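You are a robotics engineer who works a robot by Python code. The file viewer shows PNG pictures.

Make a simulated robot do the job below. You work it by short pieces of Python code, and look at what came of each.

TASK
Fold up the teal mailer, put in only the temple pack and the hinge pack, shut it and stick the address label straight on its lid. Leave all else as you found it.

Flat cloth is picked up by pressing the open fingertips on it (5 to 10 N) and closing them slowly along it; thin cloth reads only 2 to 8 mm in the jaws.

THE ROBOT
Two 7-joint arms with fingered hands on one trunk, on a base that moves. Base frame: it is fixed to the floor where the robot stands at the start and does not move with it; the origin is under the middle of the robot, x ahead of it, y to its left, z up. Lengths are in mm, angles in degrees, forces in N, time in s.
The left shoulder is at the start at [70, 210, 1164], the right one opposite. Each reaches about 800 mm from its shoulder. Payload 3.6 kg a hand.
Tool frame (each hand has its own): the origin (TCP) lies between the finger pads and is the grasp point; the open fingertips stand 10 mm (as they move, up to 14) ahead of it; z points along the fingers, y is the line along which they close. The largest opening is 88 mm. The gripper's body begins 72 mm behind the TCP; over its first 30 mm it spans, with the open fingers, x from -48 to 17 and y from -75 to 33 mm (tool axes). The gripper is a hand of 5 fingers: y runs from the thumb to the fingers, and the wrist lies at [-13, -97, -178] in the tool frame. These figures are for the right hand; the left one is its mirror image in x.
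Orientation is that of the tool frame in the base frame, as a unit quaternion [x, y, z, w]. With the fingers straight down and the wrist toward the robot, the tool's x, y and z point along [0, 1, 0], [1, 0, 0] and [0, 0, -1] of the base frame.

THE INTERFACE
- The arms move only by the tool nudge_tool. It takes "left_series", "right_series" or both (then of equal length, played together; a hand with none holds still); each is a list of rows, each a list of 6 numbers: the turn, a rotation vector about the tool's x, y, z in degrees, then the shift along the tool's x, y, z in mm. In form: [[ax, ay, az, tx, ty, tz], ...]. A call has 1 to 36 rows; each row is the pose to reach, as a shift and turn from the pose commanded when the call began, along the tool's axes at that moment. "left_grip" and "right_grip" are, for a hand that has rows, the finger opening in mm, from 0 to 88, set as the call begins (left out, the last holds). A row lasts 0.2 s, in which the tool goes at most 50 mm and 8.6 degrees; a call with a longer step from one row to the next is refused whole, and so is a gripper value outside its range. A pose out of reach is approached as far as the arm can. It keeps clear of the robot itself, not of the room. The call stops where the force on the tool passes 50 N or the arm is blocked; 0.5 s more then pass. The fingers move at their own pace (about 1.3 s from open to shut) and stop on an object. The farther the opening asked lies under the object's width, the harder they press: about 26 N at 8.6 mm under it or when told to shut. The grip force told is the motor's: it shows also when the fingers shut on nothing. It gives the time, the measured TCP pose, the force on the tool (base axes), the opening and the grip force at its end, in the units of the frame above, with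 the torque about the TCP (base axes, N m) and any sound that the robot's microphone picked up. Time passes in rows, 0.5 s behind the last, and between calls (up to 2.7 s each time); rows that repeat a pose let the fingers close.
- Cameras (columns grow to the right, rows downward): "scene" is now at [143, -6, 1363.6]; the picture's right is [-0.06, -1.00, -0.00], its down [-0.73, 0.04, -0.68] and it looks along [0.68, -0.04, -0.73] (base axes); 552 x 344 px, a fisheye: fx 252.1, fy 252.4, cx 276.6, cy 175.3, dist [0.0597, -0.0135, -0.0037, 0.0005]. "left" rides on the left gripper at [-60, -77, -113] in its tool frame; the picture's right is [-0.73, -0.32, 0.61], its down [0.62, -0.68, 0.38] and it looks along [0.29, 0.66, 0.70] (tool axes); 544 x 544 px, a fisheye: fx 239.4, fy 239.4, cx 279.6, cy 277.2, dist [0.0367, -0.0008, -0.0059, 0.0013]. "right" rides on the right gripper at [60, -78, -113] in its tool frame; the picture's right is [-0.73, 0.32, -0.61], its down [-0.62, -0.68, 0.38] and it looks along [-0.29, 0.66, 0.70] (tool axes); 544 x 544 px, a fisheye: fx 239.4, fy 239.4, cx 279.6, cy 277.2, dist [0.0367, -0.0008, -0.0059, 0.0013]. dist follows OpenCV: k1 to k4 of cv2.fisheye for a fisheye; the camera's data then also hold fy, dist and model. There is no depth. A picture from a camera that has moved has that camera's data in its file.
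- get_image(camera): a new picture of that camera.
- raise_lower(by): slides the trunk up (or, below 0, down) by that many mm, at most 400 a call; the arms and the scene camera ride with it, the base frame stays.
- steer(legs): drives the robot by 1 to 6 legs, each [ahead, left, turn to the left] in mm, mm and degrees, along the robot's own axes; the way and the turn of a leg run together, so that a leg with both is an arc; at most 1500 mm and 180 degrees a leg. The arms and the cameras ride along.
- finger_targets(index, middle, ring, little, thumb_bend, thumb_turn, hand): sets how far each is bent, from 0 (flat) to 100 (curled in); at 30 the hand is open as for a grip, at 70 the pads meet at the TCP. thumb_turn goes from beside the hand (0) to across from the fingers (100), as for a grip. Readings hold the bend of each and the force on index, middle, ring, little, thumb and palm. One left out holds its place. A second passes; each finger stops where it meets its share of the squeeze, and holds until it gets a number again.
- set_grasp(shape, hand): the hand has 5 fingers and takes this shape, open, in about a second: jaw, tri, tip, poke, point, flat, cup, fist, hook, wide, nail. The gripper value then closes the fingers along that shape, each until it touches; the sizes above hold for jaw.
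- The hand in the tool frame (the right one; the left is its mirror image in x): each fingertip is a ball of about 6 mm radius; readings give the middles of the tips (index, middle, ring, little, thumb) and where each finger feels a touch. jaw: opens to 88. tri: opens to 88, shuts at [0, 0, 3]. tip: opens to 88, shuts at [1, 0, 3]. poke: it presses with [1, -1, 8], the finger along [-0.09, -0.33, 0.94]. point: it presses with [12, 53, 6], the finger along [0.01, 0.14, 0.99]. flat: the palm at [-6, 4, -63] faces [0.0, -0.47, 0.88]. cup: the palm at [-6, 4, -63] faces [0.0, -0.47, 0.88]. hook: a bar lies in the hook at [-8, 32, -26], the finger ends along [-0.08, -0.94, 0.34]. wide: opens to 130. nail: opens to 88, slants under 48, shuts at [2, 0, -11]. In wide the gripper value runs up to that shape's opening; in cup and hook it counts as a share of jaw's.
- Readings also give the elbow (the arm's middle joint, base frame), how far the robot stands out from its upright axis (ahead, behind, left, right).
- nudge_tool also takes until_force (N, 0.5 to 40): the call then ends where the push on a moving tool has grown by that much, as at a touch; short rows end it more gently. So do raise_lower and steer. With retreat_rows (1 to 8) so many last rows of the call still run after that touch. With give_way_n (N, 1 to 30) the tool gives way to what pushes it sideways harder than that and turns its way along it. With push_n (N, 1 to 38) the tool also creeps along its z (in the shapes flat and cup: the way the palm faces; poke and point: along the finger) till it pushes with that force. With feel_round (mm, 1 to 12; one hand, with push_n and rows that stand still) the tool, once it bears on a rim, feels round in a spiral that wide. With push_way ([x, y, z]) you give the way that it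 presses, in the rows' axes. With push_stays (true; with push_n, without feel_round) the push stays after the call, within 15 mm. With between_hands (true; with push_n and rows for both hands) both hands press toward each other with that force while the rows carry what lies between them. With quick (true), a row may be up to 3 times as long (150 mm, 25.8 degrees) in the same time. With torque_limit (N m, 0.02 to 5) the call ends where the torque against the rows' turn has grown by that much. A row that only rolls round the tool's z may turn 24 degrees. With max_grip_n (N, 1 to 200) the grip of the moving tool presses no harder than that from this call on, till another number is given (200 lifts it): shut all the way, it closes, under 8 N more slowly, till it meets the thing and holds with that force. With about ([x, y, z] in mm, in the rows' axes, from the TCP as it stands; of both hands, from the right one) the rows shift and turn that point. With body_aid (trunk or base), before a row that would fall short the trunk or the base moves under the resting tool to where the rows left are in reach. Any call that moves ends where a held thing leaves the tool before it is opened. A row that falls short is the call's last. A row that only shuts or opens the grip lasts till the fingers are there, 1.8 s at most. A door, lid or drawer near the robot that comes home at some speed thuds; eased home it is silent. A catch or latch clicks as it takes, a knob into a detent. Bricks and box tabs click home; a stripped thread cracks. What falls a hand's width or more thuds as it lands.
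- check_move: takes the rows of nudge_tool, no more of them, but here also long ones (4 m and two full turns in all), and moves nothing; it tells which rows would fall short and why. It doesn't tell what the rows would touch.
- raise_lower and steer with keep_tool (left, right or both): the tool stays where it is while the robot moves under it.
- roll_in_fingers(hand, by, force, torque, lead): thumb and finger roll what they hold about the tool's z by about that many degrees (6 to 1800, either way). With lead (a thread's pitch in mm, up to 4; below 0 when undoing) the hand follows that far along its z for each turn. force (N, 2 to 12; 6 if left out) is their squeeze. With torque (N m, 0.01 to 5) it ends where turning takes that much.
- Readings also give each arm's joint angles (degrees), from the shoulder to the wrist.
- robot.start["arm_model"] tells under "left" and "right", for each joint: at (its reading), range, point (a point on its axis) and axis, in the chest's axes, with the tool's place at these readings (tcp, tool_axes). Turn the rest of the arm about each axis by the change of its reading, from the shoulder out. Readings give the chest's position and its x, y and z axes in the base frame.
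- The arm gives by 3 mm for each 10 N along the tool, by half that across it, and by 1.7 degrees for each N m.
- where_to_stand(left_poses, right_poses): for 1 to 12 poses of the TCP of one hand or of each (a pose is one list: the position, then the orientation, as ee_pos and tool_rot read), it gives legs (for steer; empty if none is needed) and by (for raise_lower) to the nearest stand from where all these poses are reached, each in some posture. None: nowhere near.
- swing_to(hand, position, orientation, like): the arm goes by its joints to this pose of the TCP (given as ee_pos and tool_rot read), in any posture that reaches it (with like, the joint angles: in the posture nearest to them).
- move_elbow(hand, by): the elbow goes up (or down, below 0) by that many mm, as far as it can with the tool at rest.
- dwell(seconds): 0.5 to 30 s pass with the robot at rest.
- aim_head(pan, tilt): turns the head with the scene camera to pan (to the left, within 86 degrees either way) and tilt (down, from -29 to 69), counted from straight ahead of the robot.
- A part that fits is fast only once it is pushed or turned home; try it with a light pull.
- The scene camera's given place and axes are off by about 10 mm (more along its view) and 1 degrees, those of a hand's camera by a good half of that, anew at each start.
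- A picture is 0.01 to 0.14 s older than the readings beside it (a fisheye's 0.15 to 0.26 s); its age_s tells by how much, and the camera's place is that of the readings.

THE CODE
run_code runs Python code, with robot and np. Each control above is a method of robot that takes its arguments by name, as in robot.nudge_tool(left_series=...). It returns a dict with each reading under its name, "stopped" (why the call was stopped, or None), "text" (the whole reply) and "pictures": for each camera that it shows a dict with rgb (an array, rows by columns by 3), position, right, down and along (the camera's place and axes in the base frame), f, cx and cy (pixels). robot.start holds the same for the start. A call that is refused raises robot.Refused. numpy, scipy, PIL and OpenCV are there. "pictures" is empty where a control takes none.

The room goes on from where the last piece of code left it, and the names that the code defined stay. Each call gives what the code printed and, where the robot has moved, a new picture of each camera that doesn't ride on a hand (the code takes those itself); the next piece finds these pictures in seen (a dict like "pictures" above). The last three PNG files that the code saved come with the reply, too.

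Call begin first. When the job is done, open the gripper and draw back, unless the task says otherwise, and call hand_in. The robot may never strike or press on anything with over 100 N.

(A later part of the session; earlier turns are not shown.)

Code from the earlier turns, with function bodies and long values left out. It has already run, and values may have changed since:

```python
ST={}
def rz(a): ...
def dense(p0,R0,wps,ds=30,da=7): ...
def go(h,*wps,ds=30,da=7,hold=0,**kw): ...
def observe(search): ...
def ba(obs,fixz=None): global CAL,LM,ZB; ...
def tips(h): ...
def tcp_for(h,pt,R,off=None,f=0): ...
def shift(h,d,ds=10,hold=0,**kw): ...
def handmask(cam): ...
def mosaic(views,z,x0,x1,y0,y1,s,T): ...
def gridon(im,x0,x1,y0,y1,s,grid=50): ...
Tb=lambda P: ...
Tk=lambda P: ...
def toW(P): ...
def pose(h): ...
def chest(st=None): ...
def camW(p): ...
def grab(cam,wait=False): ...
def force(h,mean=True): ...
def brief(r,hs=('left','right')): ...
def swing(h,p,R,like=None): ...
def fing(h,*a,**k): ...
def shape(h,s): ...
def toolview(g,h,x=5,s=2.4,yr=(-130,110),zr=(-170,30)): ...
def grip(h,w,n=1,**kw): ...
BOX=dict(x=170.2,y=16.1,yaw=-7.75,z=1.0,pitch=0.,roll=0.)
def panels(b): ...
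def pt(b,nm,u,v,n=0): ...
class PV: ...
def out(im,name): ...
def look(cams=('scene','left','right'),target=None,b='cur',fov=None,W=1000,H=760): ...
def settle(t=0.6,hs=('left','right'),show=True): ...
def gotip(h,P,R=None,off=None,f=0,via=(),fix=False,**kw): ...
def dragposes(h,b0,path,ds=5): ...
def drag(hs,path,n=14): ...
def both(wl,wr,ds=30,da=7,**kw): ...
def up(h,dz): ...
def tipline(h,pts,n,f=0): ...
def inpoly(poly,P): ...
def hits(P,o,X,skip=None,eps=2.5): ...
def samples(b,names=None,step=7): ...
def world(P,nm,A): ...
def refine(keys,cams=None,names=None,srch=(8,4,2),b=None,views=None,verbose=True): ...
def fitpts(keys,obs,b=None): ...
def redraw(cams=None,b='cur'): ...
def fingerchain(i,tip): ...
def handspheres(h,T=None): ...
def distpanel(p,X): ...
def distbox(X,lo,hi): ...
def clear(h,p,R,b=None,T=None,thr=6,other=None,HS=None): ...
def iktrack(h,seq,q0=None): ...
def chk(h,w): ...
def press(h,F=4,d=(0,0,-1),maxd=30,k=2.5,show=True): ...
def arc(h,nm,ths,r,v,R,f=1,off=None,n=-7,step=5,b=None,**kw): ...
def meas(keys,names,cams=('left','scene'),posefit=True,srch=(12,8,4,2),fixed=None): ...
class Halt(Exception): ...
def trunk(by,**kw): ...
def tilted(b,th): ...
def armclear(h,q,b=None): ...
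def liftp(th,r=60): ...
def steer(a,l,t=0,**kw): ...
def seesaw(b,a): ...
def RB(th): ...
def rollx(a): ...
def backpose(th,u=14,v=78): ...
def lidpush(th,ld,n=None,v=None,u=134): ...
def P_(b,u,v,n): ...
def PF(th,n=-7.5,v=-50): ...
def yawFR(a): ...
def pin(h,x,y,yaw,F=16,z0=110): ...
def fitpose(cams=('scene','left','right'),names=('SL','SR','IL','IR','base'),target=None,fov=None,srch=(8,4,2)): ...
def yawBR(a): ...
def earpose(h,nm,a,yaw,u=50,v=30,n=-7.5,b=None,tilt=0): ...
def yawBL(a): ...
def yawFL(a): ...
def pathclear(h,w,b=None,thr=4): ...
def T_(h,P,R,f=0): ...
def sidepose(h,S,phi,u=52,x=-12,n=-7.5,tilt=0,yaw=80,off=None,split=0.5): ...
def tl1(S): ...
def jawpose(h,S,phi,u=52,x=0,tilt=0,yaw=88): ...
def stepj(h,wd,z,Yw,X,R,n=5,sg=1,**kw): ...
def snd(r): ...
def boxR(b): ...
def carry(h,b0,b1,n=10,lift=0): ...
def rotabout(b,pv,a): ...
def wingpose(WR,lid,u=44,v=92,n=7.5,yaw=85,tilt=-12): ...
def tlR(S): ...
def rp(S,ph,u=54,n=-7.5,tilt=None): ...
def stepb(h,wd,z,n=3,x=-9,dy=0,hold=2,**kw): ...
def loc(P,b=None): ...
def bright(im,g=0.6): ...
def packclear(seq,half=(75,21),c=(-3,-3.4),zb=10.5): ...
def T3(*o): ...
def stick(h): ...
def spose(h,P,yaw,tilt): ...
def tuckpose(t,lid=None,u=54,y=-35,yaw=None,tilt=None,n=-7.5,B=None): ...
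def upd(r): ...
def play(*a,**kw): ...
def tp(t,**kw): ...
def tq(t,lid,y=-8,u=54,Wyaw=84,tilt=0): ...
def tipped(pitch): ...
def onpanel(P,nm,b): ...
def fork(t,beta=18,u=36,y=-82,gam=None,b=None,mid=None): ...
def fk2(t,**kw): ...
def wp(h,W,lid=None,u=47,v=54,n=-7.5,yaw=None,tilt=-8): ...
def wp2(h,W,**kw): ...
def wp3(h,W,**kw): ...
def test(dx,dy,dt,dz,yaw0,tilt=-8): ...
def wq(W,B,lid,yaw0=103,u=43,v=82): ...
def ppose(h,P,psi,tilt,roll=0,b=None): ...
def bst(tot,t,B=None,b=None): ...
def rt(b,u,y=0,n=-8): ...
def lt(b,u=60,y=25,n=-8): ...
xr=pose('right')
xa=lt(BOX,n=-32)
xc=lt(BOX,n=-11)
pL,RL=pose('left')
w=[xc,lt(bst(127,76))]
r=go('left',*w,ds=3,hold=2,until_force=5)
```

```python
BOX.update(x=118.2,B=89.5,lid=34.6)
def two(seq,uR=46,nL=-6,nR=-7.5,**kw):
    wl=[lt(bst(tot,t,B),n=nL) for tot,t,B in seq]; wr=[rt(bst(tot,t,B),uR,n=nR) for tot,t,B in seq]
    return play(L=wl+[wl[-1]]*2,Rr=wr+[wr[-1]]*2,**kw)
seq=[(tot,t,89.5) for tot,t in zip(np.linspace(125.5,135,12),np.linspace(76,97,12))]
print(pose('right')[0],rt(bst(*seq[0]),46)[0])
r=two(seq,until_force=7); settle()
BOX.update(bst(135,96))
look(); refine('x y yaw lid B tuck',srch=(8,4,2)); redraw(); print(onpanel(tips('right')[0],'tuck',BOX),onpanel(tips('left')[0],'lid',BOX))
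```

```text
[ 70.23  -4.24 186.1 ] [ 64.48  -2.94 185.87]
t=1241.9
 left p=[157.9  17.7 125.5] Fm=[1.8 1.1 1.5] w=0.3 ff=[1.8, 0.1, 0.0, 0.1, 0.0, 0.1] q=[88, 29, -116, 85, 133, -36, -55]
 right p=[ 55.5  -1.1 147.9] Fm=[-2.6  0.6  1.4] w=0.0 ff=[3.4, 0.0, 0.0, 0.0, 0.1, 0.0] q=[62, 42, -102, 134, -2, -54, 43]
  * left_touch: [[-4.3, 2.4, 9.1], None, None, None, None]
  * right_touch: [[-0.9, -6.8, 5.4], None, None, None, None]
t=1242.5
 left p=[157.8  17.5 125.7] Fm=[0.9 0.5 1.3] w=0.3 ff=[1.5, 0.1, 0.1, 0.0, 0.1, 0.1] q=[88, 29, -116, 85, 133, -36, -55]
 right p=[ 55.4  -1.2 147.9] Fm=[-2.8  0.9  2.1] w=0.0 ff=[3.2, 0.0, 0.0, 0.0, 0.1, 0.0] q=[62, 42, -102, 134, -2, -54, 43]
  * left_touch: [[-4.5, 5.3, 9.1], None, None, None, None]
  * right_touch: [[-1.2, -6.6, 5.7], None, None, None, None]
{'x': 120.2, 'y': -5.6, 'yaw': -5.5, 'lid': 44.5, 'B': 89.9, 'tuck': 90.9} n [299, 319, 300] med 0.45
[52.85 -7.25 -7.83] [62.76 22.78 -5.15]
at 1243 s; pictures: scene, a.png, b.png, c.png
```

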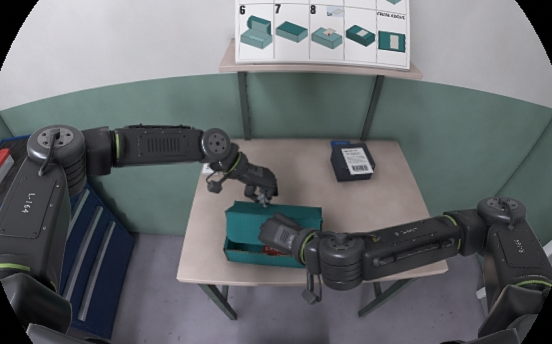

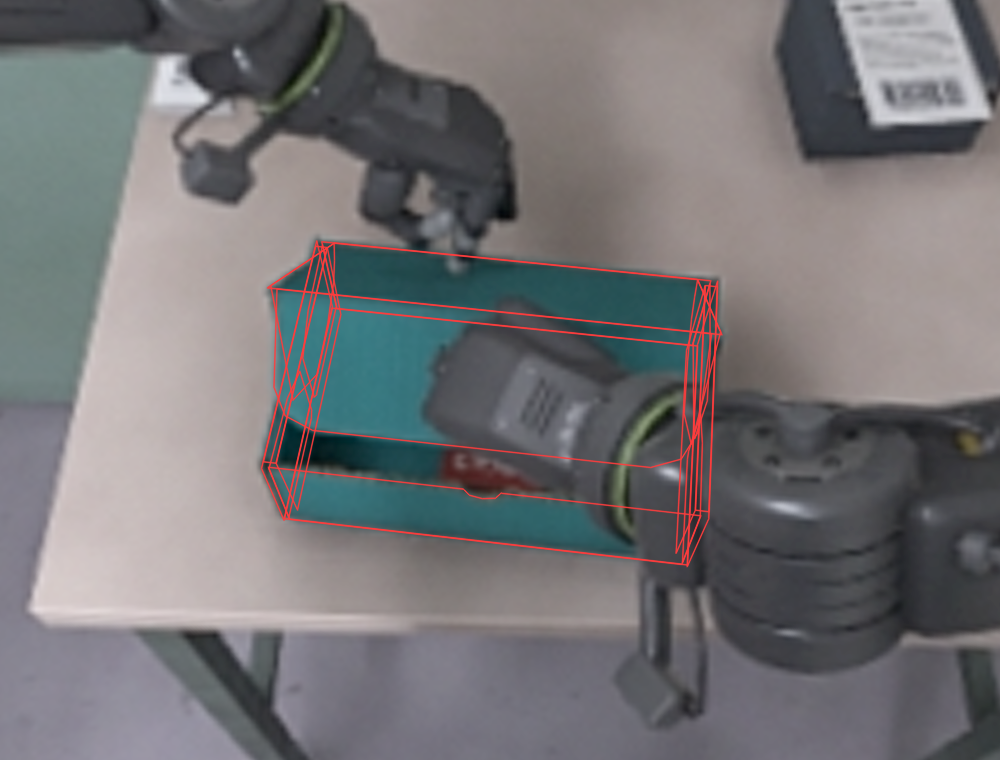

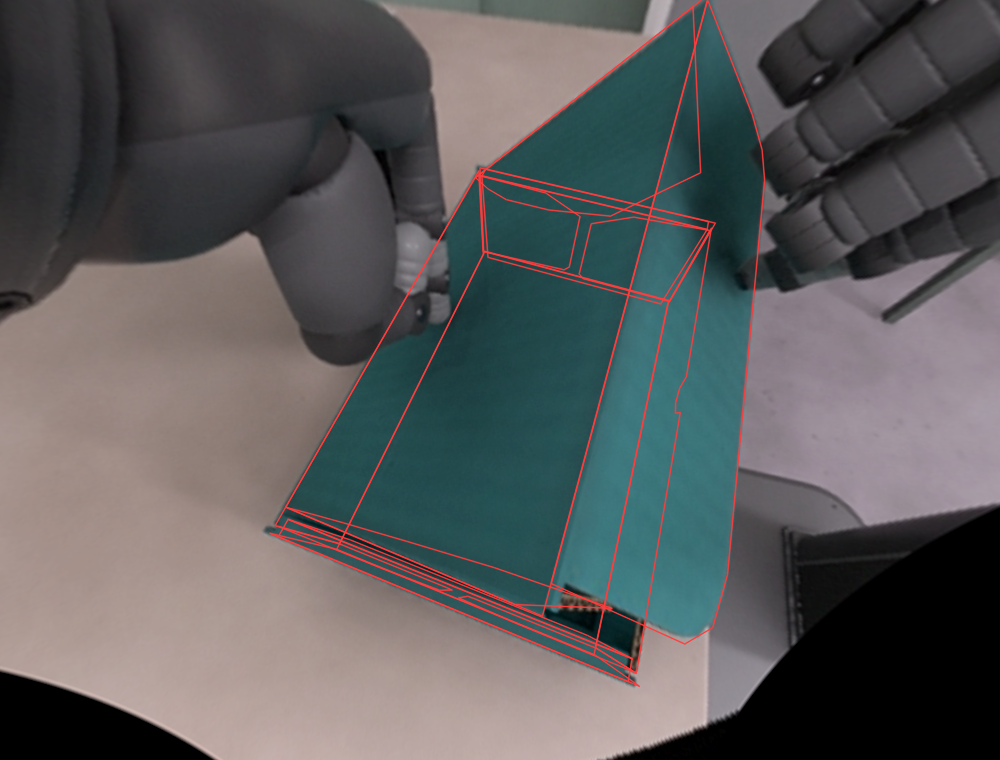

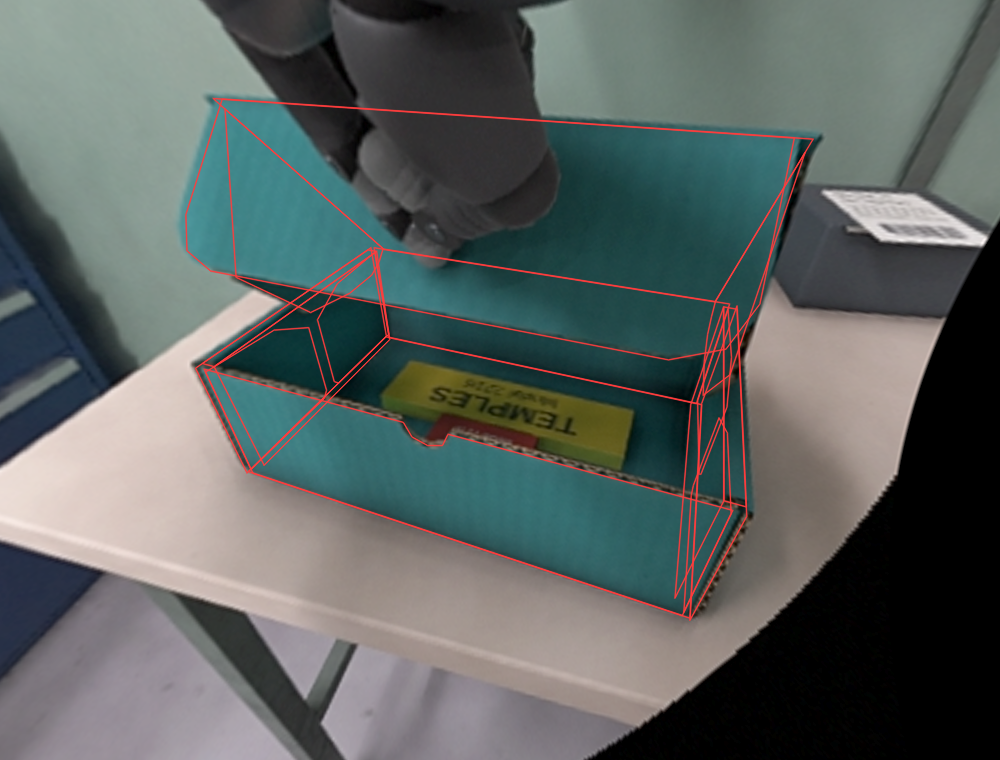

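```python
PKR=np.array(ST['right_fingertips'][0]); print(PKR, ST['left_fingertips'][0])
def tipinfo(b=None):
    b=b or BOX; T=loc(pt(b,'tuck',69,0,-1.5),b); Fw=loc(pt(b,'F',72.3,0,1.5),b); return 'tip outer %s  wall inner top %s  -> dx %.1f dz %.1f'%(T.round(1),Fw.round(1),T[0]-Fw[0],T[2]-Fw[2])
for tot,t in ((145,102),(147,105),(149,107),(152,107),(155,107)): print(tot,t,tipinfo(bst(tot,t,89.5)))
seq=[(tot,t,89.8) for tot,t in zip(np.linspace(135,145,12),np.linspace(92,104,12))]
wl=[lt(bst(*s),u=62,n=-5.2) for s in seq]; wr=[rt(bst(*s),u,y=-5,n=-7.6) for s,u in zip(seq,np.linspace(52,49,12))]
print(clear('right',*wr[-1],bst(*seq[-1]),thr=6))
r=play(L=wl+[wl[-1]]*2,Rr=wr+[wr[-1]]*2,until_force=7); settle()
BOX.update(bst(145,102))
look(); refine('x y yaw lid B tuck',srch=(8,4,2)); redraw(); print(onpanel(tips('right')[0],'tuck',BOX),onpanel(tips('left')[0],'lid',BOX)); print(tipinfo())
```

```text
[ 2.8 -6.6 -1. ] [-1.5, 3.4, 2.9]
145 102 tip outer [-71.7  -0.   94.5]  wall inner top [-72.   -0.   73.3]  -> dx 0.3 dz 21.2
147 105 tip outer [-68.9   0.   88.1]  wall inner top [-72.   -0.   73.3]  -> dx 3.1 dz 14.8
149 107 tip outer [-66.9  -0.   82.4]  wall inner top [-72.   -0.   73.3]  -> dx 5.0 dz 9.1
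152 107 tip outer [-67.1  -0.   75. ]  wall inner top [-72.   -0.   73.3]  -> dx 4.8 dz 1.7
155 107 tip outer [-67.   -0.   67.5]  wall inner top [-72.   -0.   73.3]  -> dx 5.0 dz -5.8
['tuck/idx3:1']
t=1246.0
 left p=[152.6  18.2 117.3] Fm=[ 2.  -1.1  2.5] w=0.3 ff=[3.3, 0.0, 0.1, 0.0, 0.1, 0.0] q=[88, 30, -117, 89, 129, -31, -54]
 right p=[ 56.1   0.4 117.8] Fm=[-3.1 -0.2  0.6] w=0.0 ff=[2.9, 0.0, 0.0, 0.1, 0.0, 0.0] q=[51, 39, -103, 129, -26, -56, 43]
  * left_touch: [[-3.8, 1.5, 8.8], None, None, None, None]
  * right_touch: [[-0.7, -7.2, 5.3], None, None, None, None]
t=1246.6
 left p=[152.7  18.3 117.1] Fm=[ 1.5 -0.9  2.4] w=0.3 ff=[3.1, 0.0, 0.1, 0.0, 0.1, 0.1] q=[88, 30, -117, 89, 129, -31, -54]
 right p=[ 56.2   0.3 117.8] Fm=[-3.1 -0.5  0.8] w=0.0 ff=[3.2, 0.1, 0.1, 0.1, 0.0, 0.0] q=[51, 39, -103, 129, -26, -56, 43]
  * left_touch: [[-4.4, 2.5, 7.7], None, None, None, None]
  * right_touch: [[-1.3, -6.4, 4.8], None, None, None, None]
{'x': 122.8, 'y': -4.3, 'yaw': -5.5, 'lid': 54.4, 'B': 90.1, 'tuck': 103.8} n [285, 304, 204] med 0.51
[50.56 -7.15 -9.12] [62.62 25.67 -4.5 ]
tip outer [-70.2  -0.   94.7]  wall inner top [-72.   -0.   73.3]  -> dx 1.7 dz 21.5
at 1247 s; pictures: scene, a.png, b.png, c.png
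```

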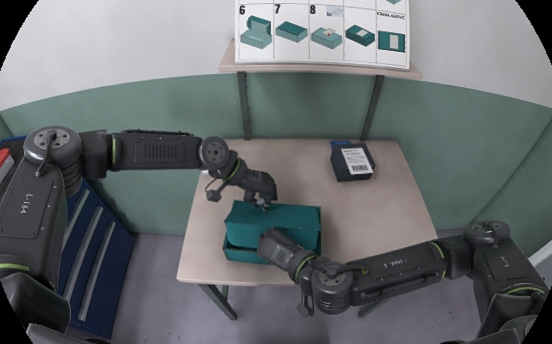

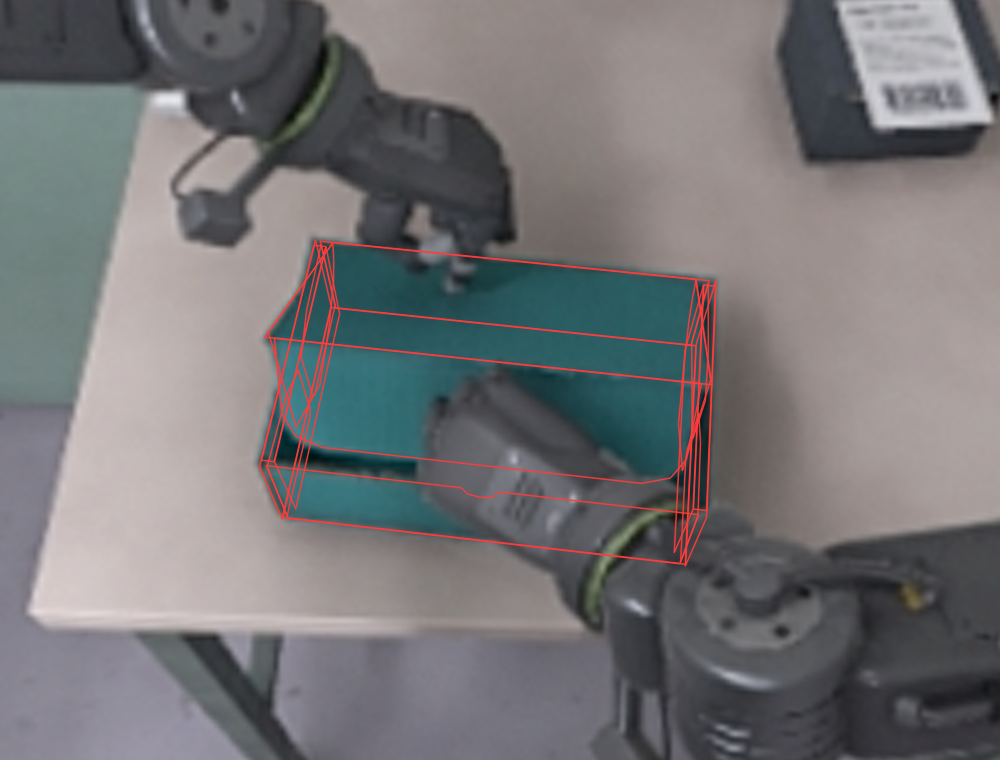

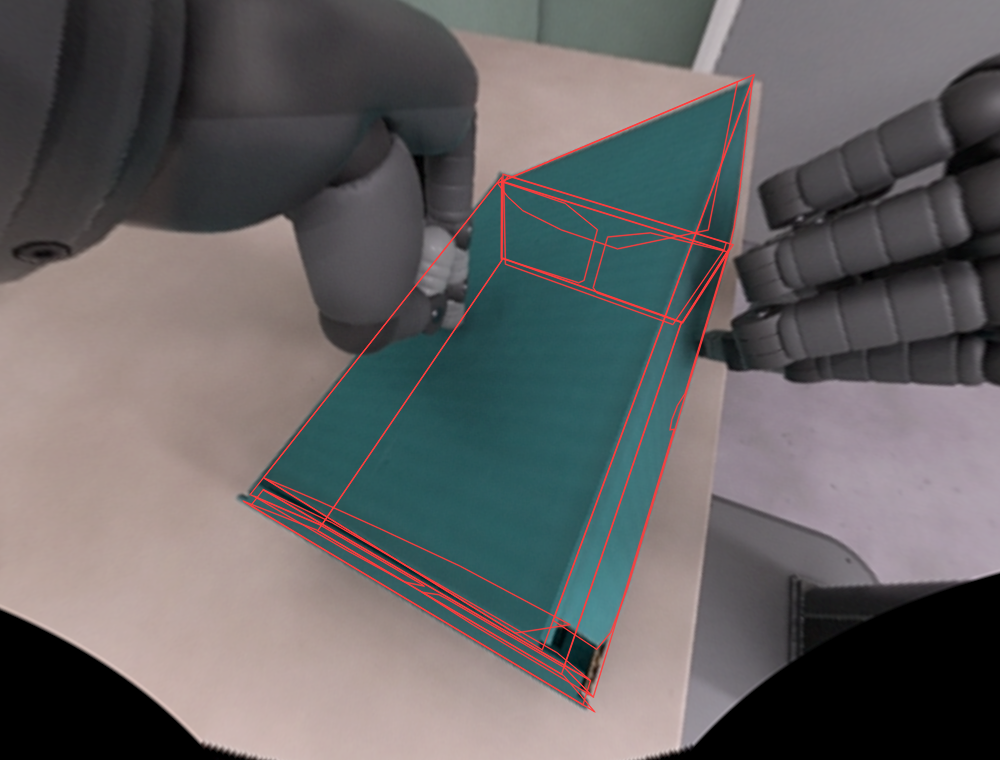

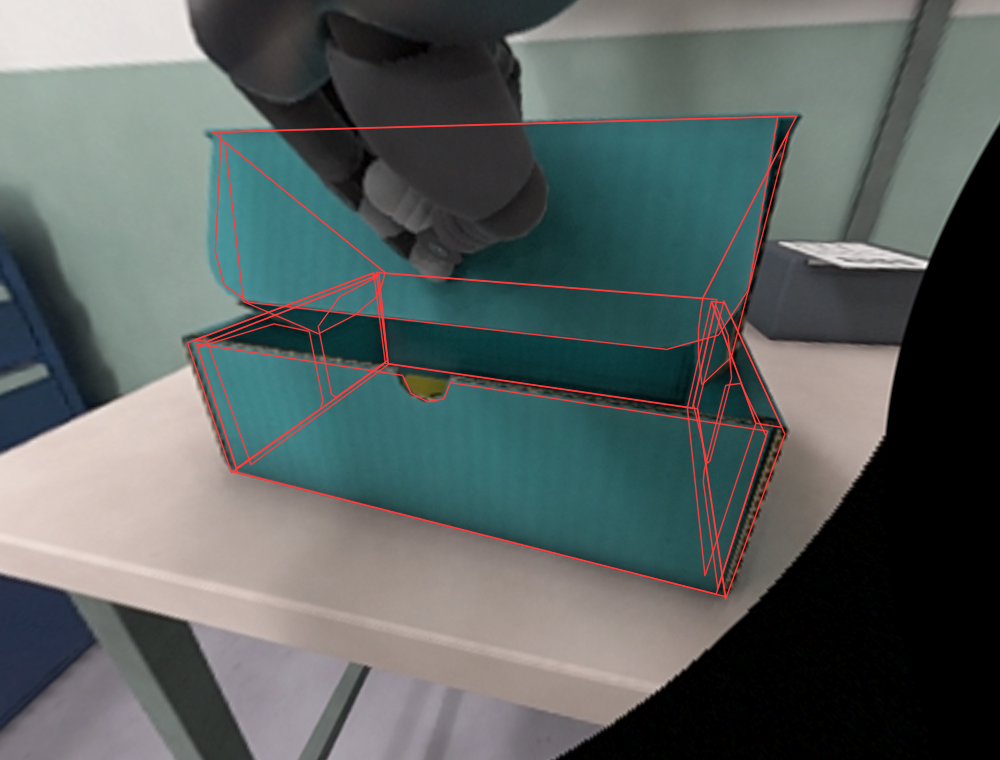

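```python
BOX.update(x=122.0)
def two2(tots,ts,uR,nL,nR,uL=62,B=None,**kw):
    B=BOX['B'] if B is None else B
    wl=[lt(bst(a,t,B),u=uL,n=nL) for a,t in zip(tots,ts)]; wr=[rt(bst(a,t,B),u,y=-5,n=nR) for a,t,u in zip(tots,ts,np.broadcast_to(uR,len(ts)))]
    print('first steps',(wl[0][0]-pose('left')[0]).round(1),(wr[0][0]-pose('right')[0]).round(1),clear('right',*wr[-1],bst(tots[-1],ts[-1],B),thr=5))
    return play(L=wl+[wl[-1]]*2,Rr=wr+[wr[-1]]*2,**kw)
r=two2(np.linspace(145,151.5,8),np.interp(range(8),[0,4,7],[104.5,108,108.5]),49,-4.8,-8.4,until_force=5); settle()
BOX.update(bst(151,107))
look(); refine('x y yaw lid B tuck',srch=(6,4,2)); redraw(); print(onpanel(tips('right')[0],'tuck',BOX),onpanel(tips('left')[0],'lid',BOX)); print(tipinfo())
```

```text
first steps [-0.5  1.2  0.2] [ 0.8  2.  -0.2] ['tuck/idx3:1']
t=1249.2
 left p=[148.1  19.9 111.6] Fm=[1.5 0.9 3.2] w=0.3 ff=[3.5, 0.1, 0.0, 0.0, 0.0, 0.0] q=[88, 31, -118, 91, 127, -28, -54]
 right p=[56.2  3.5 99.9] Fm=[-3.1  0.3  0.4] w=0.0 ff=[3.0, 0.1, 0.0, 0.1, 0.0, 0.0] q=[46, 37, -105, 124, -41, -57, 45]
  * left_touch: [[-4.5, 4.0, 8.9], None, None, None, None]
  * right_touch: [[-1.4, -6.0, 6.2], None, None, None, None]
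t=1249.8
 left p=[148.1  19.7 111.8] Fm=[1.3 0.5 3.2] w=0.3 ff=[3.4, 0.1, 0.0, 0.0, 0.0, 0.1] q=[88, 31, -118, 91, 127, -28, -54]
 right p=[56.2  3.3 99.8] Fm=[-3.5  0.5 -0. ] w=0.0 ff=[3.0, 0.0, 0.0, 0.0, 0.0, 0.0] q=[46, 37, -105, 124, -41, -57, 45]
  * left_touch: [[-3.6, 4.6, 9.4], None, None, None, None]
  * right_touch: [[-1.3, -6.4, 5.7], None, None, None, None]
{'x': 122.6, 'y': -3.7, 'yaw': -5.4, 'lid': 62.3, 'B': 90.5, 'tuck': 108.7} n [337, 324, 164] med 0.47
[47.56 -3.92 -7.28] [61.99 24.16 -6.41]
tip outer [-66.4  -0.   72.5]  wall inner top [-72.   -0.   73.3]  -> dx 5.6 dz -0.8
at 1250 s; pictures: scene, a.png, b.png, c.png
```

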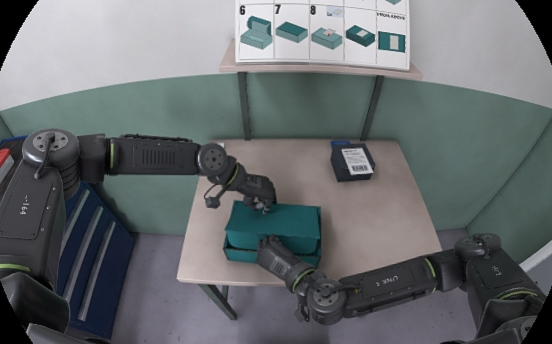

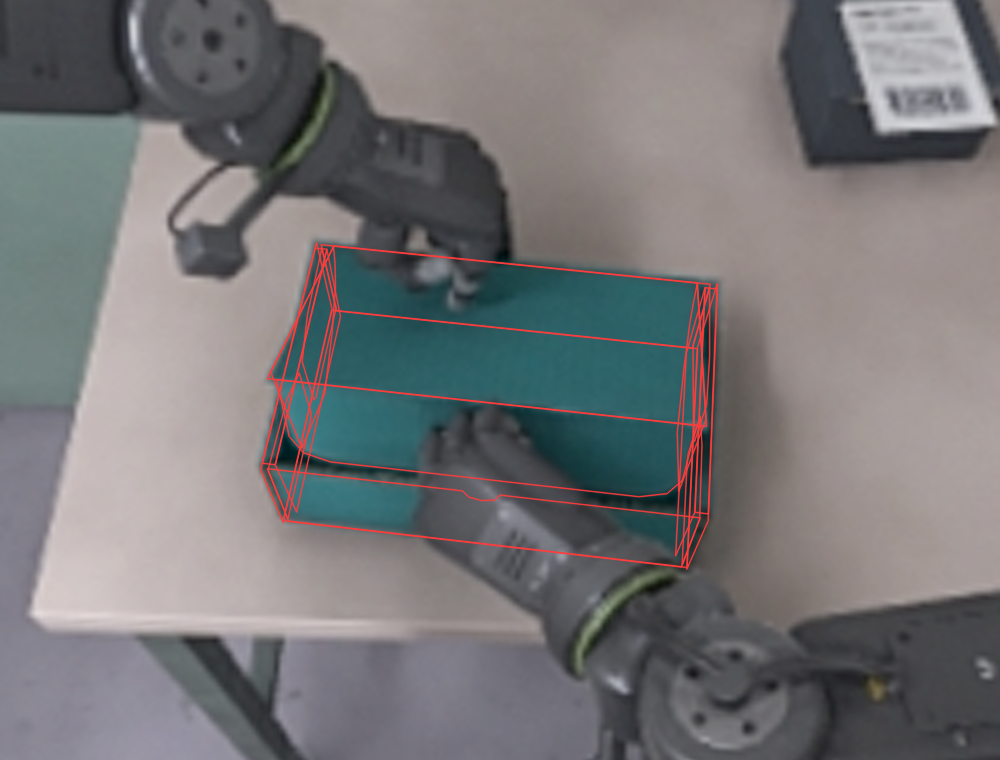

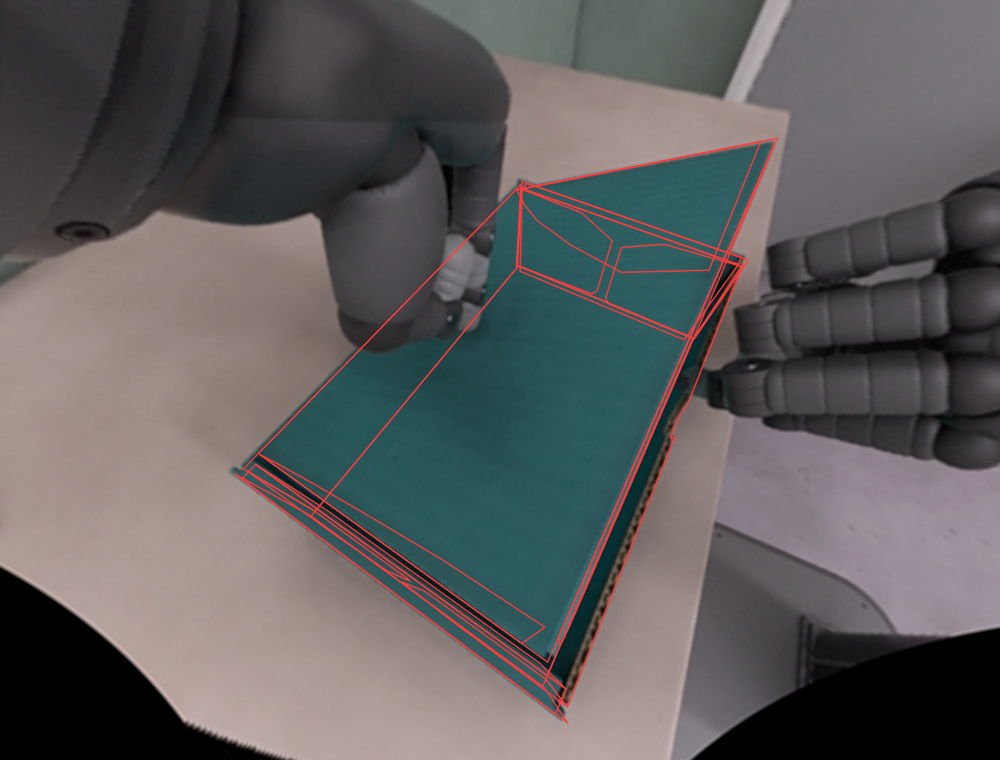

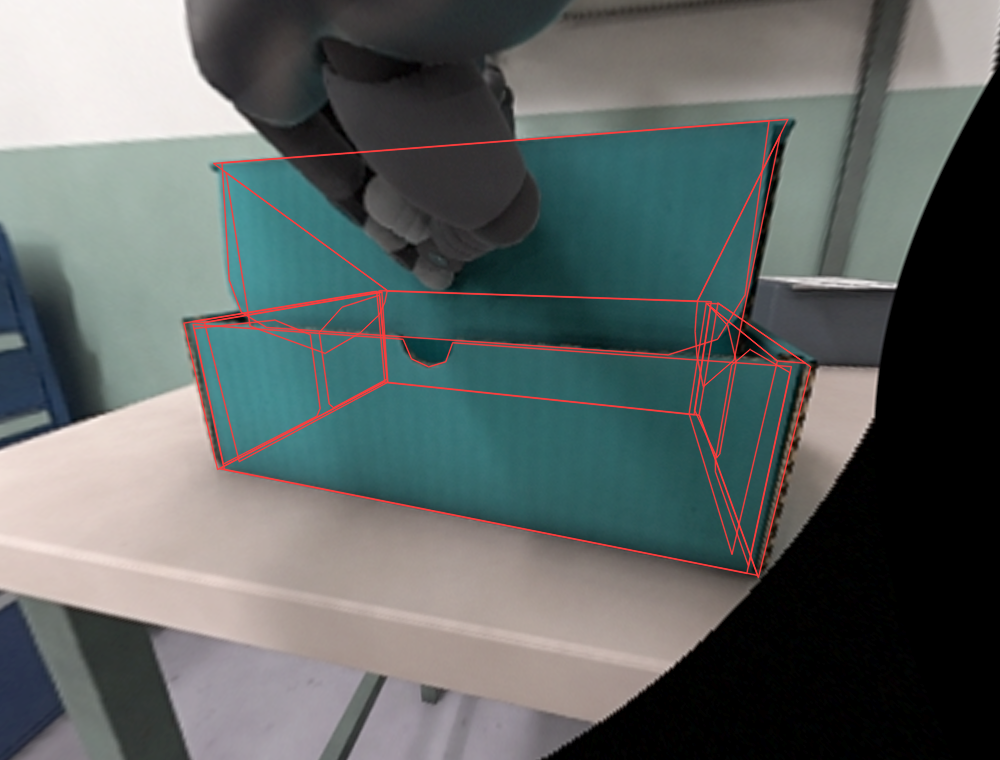

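```python
r=two2(np.linspace(153,157.8,7),np.linspace(108.5,106.5,7),np.linspace(47.5,46,7),-6.0,-7.6,until_force=5); settle()
BOX.update(bst(157.5,106))
look(); refine('x y yaw lid B tuck',srch=(5,3,2)); redraw(); print(onpanel(tips('right')[0],'tuck',BOX),onpanel(tips('left')[0],'lid',BOX)); print(tipinfo())
```

```text
first steps [-0.5  0.8 -0.5] [ 0.3 -0.5 -1.8] ['F/idx3:4', 'tuck/idx3:-1']
t=1252.0
 left p=[144.4  19.8 107.6] Fm=[1.  0.3 1.7] w=0.3 ff=[3.1, 0.0, 0.1, 0.0, 0.0, 0.1] q=[88, 32, -119, 93, 125, -25, -53]
 right p=[55.2  2.2 90.4] Fm=[-2.3 -0.4  0.1] w=0.0 ff=[2.3, 0.0, 0.0, 0.1, 0.0, 0.1] q=[44, 37, -106, 122, -44, -57, 46]
  * left_touch: [[-3.8, 2.1, 7.9], None, None, None, None]
  * right_touch: [[-1.0, -7.2, 4.8], None, None, None, None]
t=1252.6
 left p=[144.4  20.  107.9] Fm=[1.  0.4 2.5] w=0.3 ff=[2.9, 0.0, 0.0, 0.0, 0.0, 0.0] q=[88, 32, -119, 93, 125, -25, -53]
 right p=[55.2  2.2 90.4] Fm=[-2.5 -0.4 -0.3] w=0.0 ff=[2.2, 0.0, 0.0, 0.0, 0.0, 0.1] q=[44, 37, -106, 122, -44, -57, 46]
  * left_touch: [[-3.8, 2.7, 9.1], None, None, None, None]
  * right_touch: [[-0.4, -7.4, 5.9], None, None, None, None]
{'x': 124.2, 'y': -5.6, 'yaw': -4.8, 'lid': 66.7, 'B': 91.2, 'tuck': 106.1} n [329, 305, 136] med 0.5
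[43.71 -3.82 -7.83] [63.76 28.02 -7.27]
tip outer [-69.7   0.   60.5]  wall inner top [-72.    0.   73.3]  -> dx 2.3 dz -12.8
at 1253 s; pictures: scene, a.png, b.png, c.png
```

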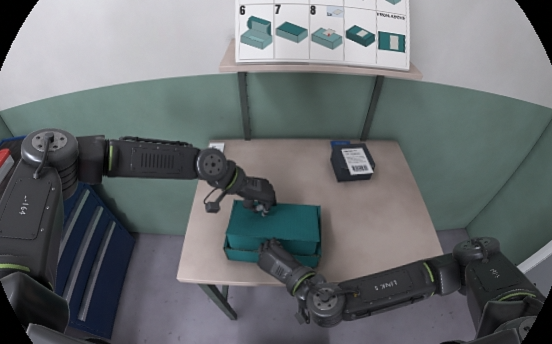

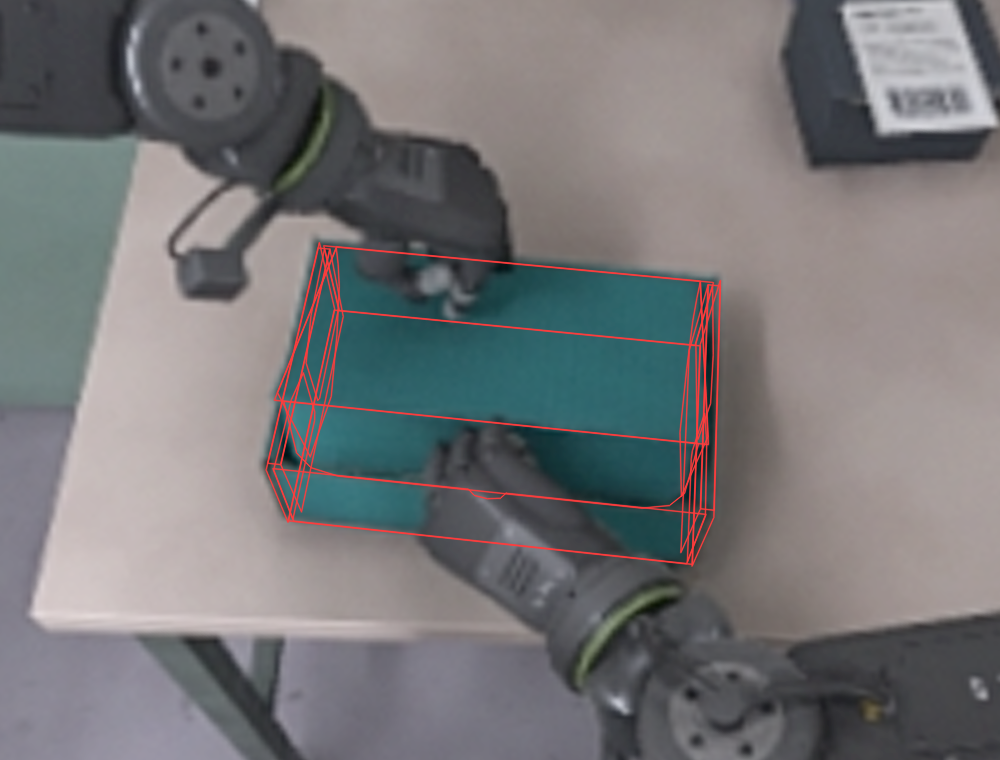

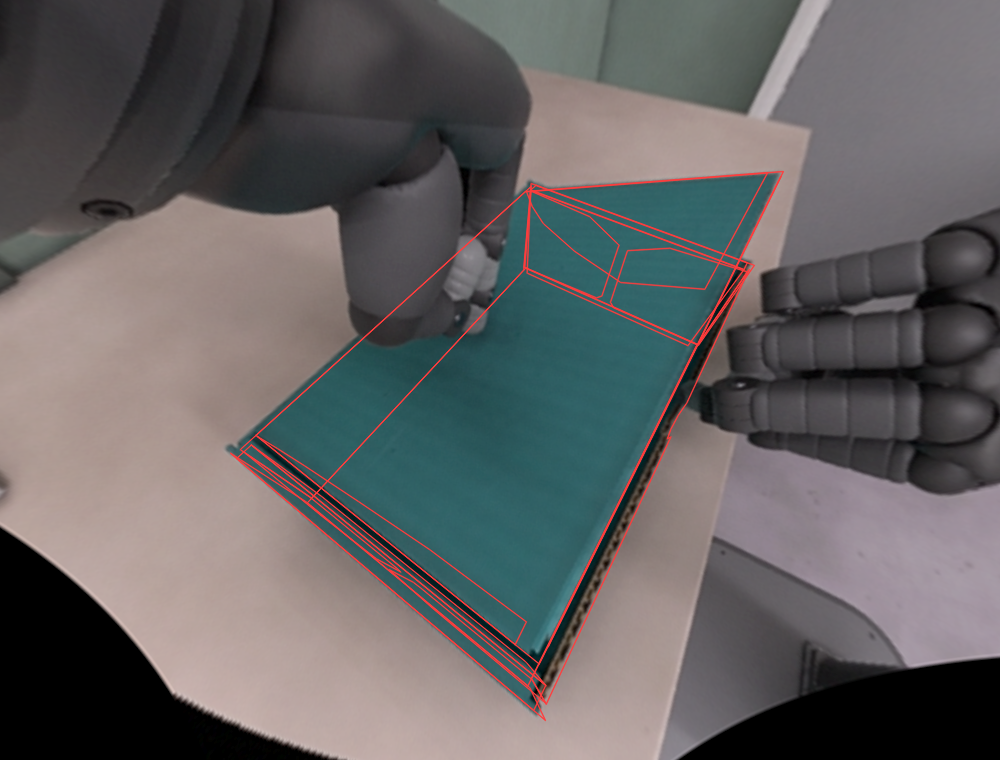

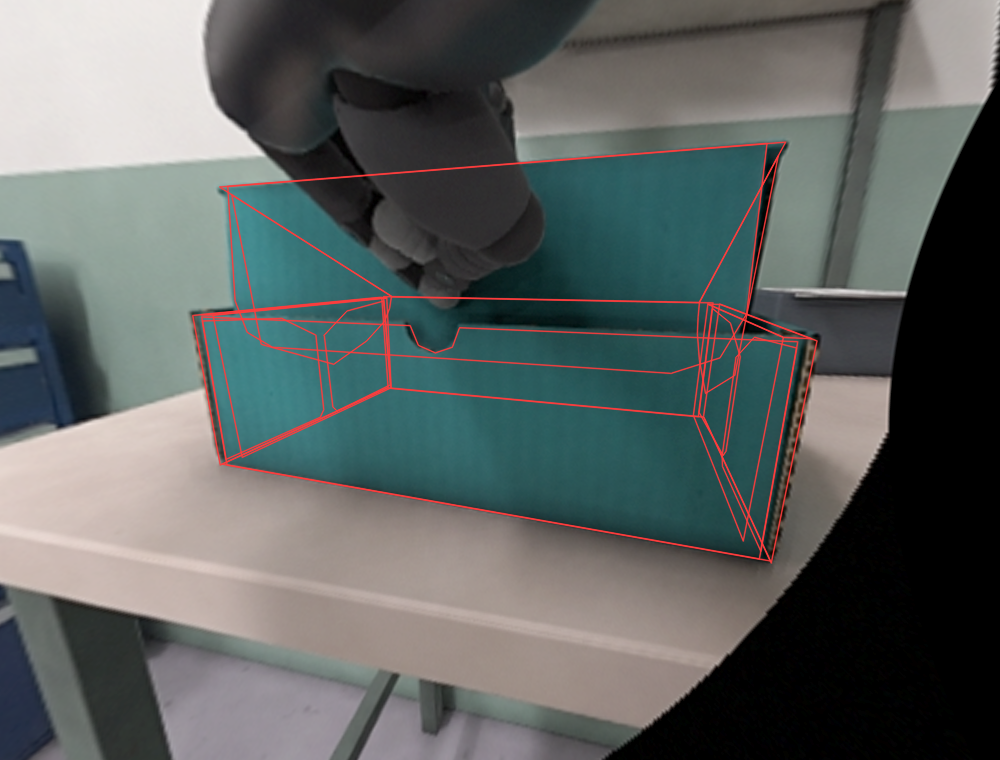

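```python
pR,RR_=pose('right'); ex=rz(BOX['yaw'])@np.array([1,0,0.])
go('right',(pR-ex*8+[0,0,2],RR_),ds=2,quiet=True); go('right',(pR-ex*35+[0,0,18],RR_),ds=8,quiet=True); settle()
w=[lt(bst(a,100),u=63.5,y=27,n=-7) for a in (160,164,168)]
r=go('left',*w,ds=1.5,hold=2,until_force=9); print(r['stopped']); settle()
BOX.update(bst(167,100))
look(); refine('x y yaw lid B F',srch=(6,4,2)); redraw(); print(onpanel(tips('left')[0],'lid',BOX)); print(tipinfo())
```

```text
t=1257.0
 left p=[144.6  20.3 106.7] Fm=[ 0.6 -1.   1.6] w=0.3 ff=[1.4, 0.0, 0.0, 0.1, 0.0, 0.0] q=[88, 32, -120, 93, 125, -25, -53]
 right p=[ 20.7   6.8 107.4] Fm=[ 0.5 -0.1  0.2] w=0.0 ff=[0.0, 0.0, 0.1, 0.0, 0.0, 0.0] q=[43, 37, -107, 128, -45, -63, 42]
  * left_touch: [[-4.5, 2.1, 8.2], None, None, None, None]
t=1259.7
 left p=[139.   21.2  97.8] Fm=[-0.3  0.8  3.4] w=0.3 ff=[3.2, 0.0, 0.0, 0.0, 0.0, 0.0] q=[88, 32, -121, 94, 123, -22, -51]
  * left_touch: [[-4.3, 3.9, 9.7], None, None, None, None]
None
t=1260.3
 left p=[139.   21.1  97.8] Fm=[0.2 1.3 3. ] w=0.3 ff=[2.9, 0.0, 0.1, 0.0, 0.0, 0.0] q=[88, 32, -121, 94, 123, -22, -51]
 right p=[ 20.5   7.  108.5] Fm=[-0.3 -0.   0. ] w=0.0 ff=[0.0, 0.0, 0.0, 0.1, 0.0, 0.1] q=[43, 37, -107, 128, -45, -63, 42]
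  * left_touch: [[-4.0, 7.2, 8.7], None, None, None, None]
{'x': 123.1, 'y': -3.3, 'yaw': -4.7, 'lid': 77.8, 'B': 89.4, 'F': 95.1} n [353, 237, 157] med 0.49
[64.52 21.82 -5.85]
tip outer [-70.5  -0.   37.9]  wall inner top [-66.    0.   72.9]  -> dx -4.5 dz -35.0
at 1260 s; pictures: scene, a.png, b.png, c.png
```

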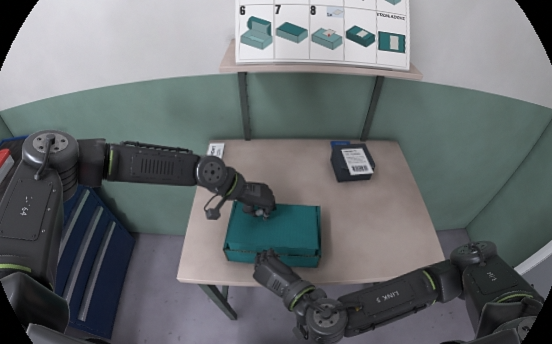

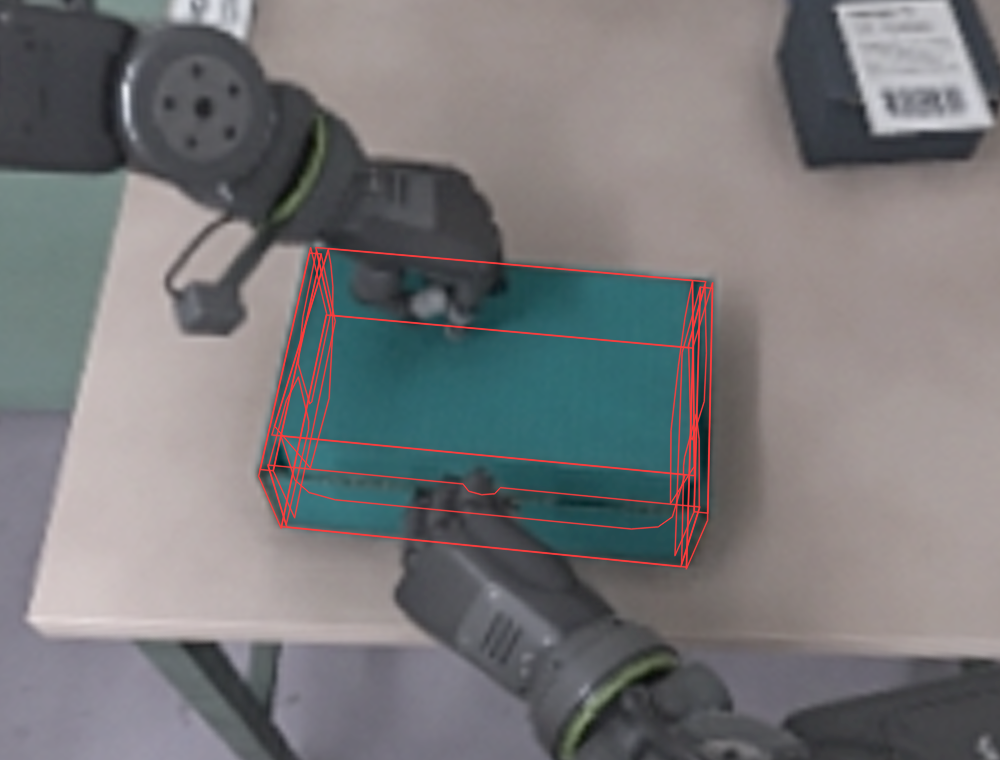

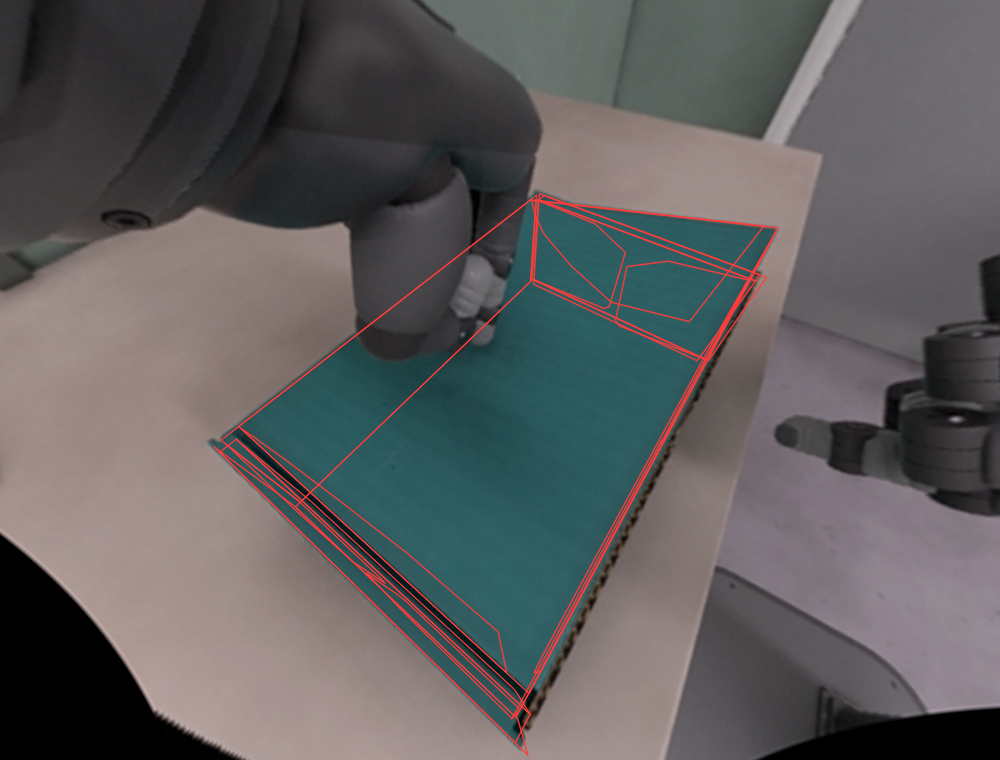

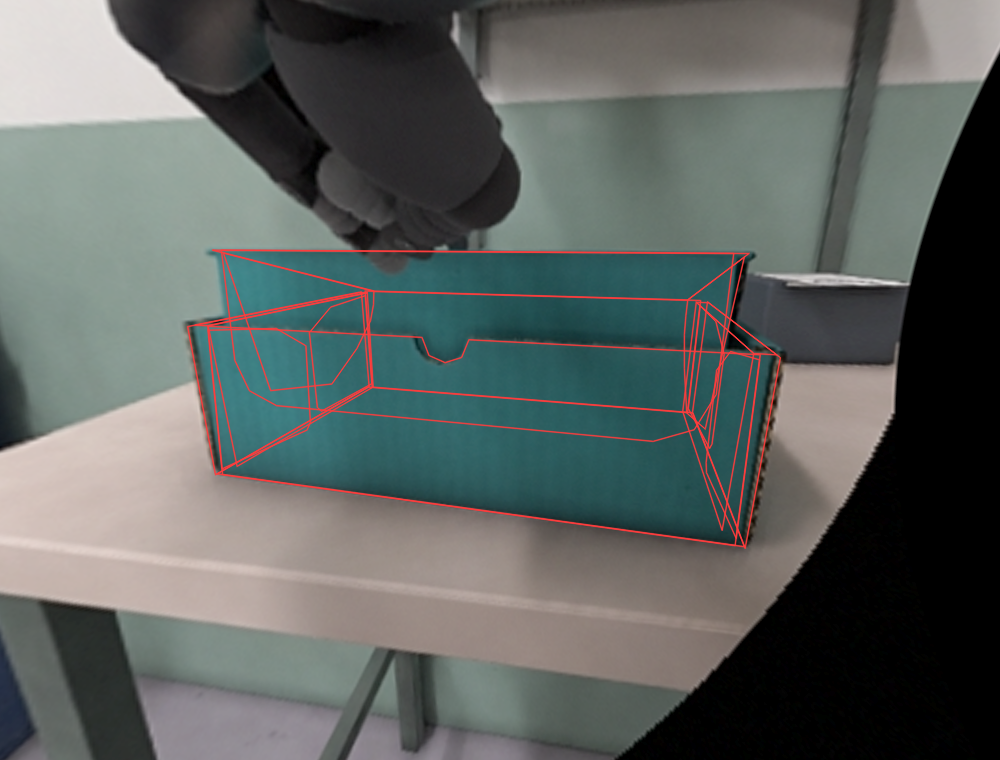

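```python
BOX.update(F=90)
w=[lt(bst(a,92),u=64,y=24,n=-6) for a in (172,176,180.5)]
r=go('left',*w,ds=1.5,hold=2,until_force=9); print(r['stopped'],snd(r)); settle()
BOX.update(bst(179.5,91))
look(); refine('x y yaw lid B',srch=(5,3,2)); redraw(); print(onpanel(tips('left')[0],'lid',BOX))
```

```text
t=1263.0
 left p=[139.8  19.9  84.1] Fm=[ 1.2 -0.5  4.1] w=0.3 ff=[4.1, 0.0, 0.0, 0.0, 0.0, 0.1] q=[85, 32, -120, 93, 122, -22, -52]
  * left_touch: [[-4.2, 6.0, 8.4], None, None, None, None]
None None
t=1263.6
 left p=[139.8  19.9  84.1] Fm=[ 1.6 -0.3  3.8] w=0.3 ff=[3.9, 0.0, 0.1, 0.1, 0.0, 0.0] q=[85, 32, -120, 93, 122, -22, -52]
 right p=[ 20.5   6.7 108.4] Fm=[ 0.  -0.1 -0.1] w=0.0 ff=[0.0, 0.0, 0.0, 0.0, 0.0, 0.0] q=[43, 37, -107, 128, -45, -63, 42]
  * left_touch: [[-4.7, 5.6, 8.8], None, None, None, None]
{'x': 122.9, 'y': -3.3, 'yaw': -4.6, 'lid': 90.4, 'B': 88.9} n [356, 292, 336] med 0.49
[61.36 20.79 -5.53]
at 1264 s; pictures: scene, a.png, b.png, c.png
```

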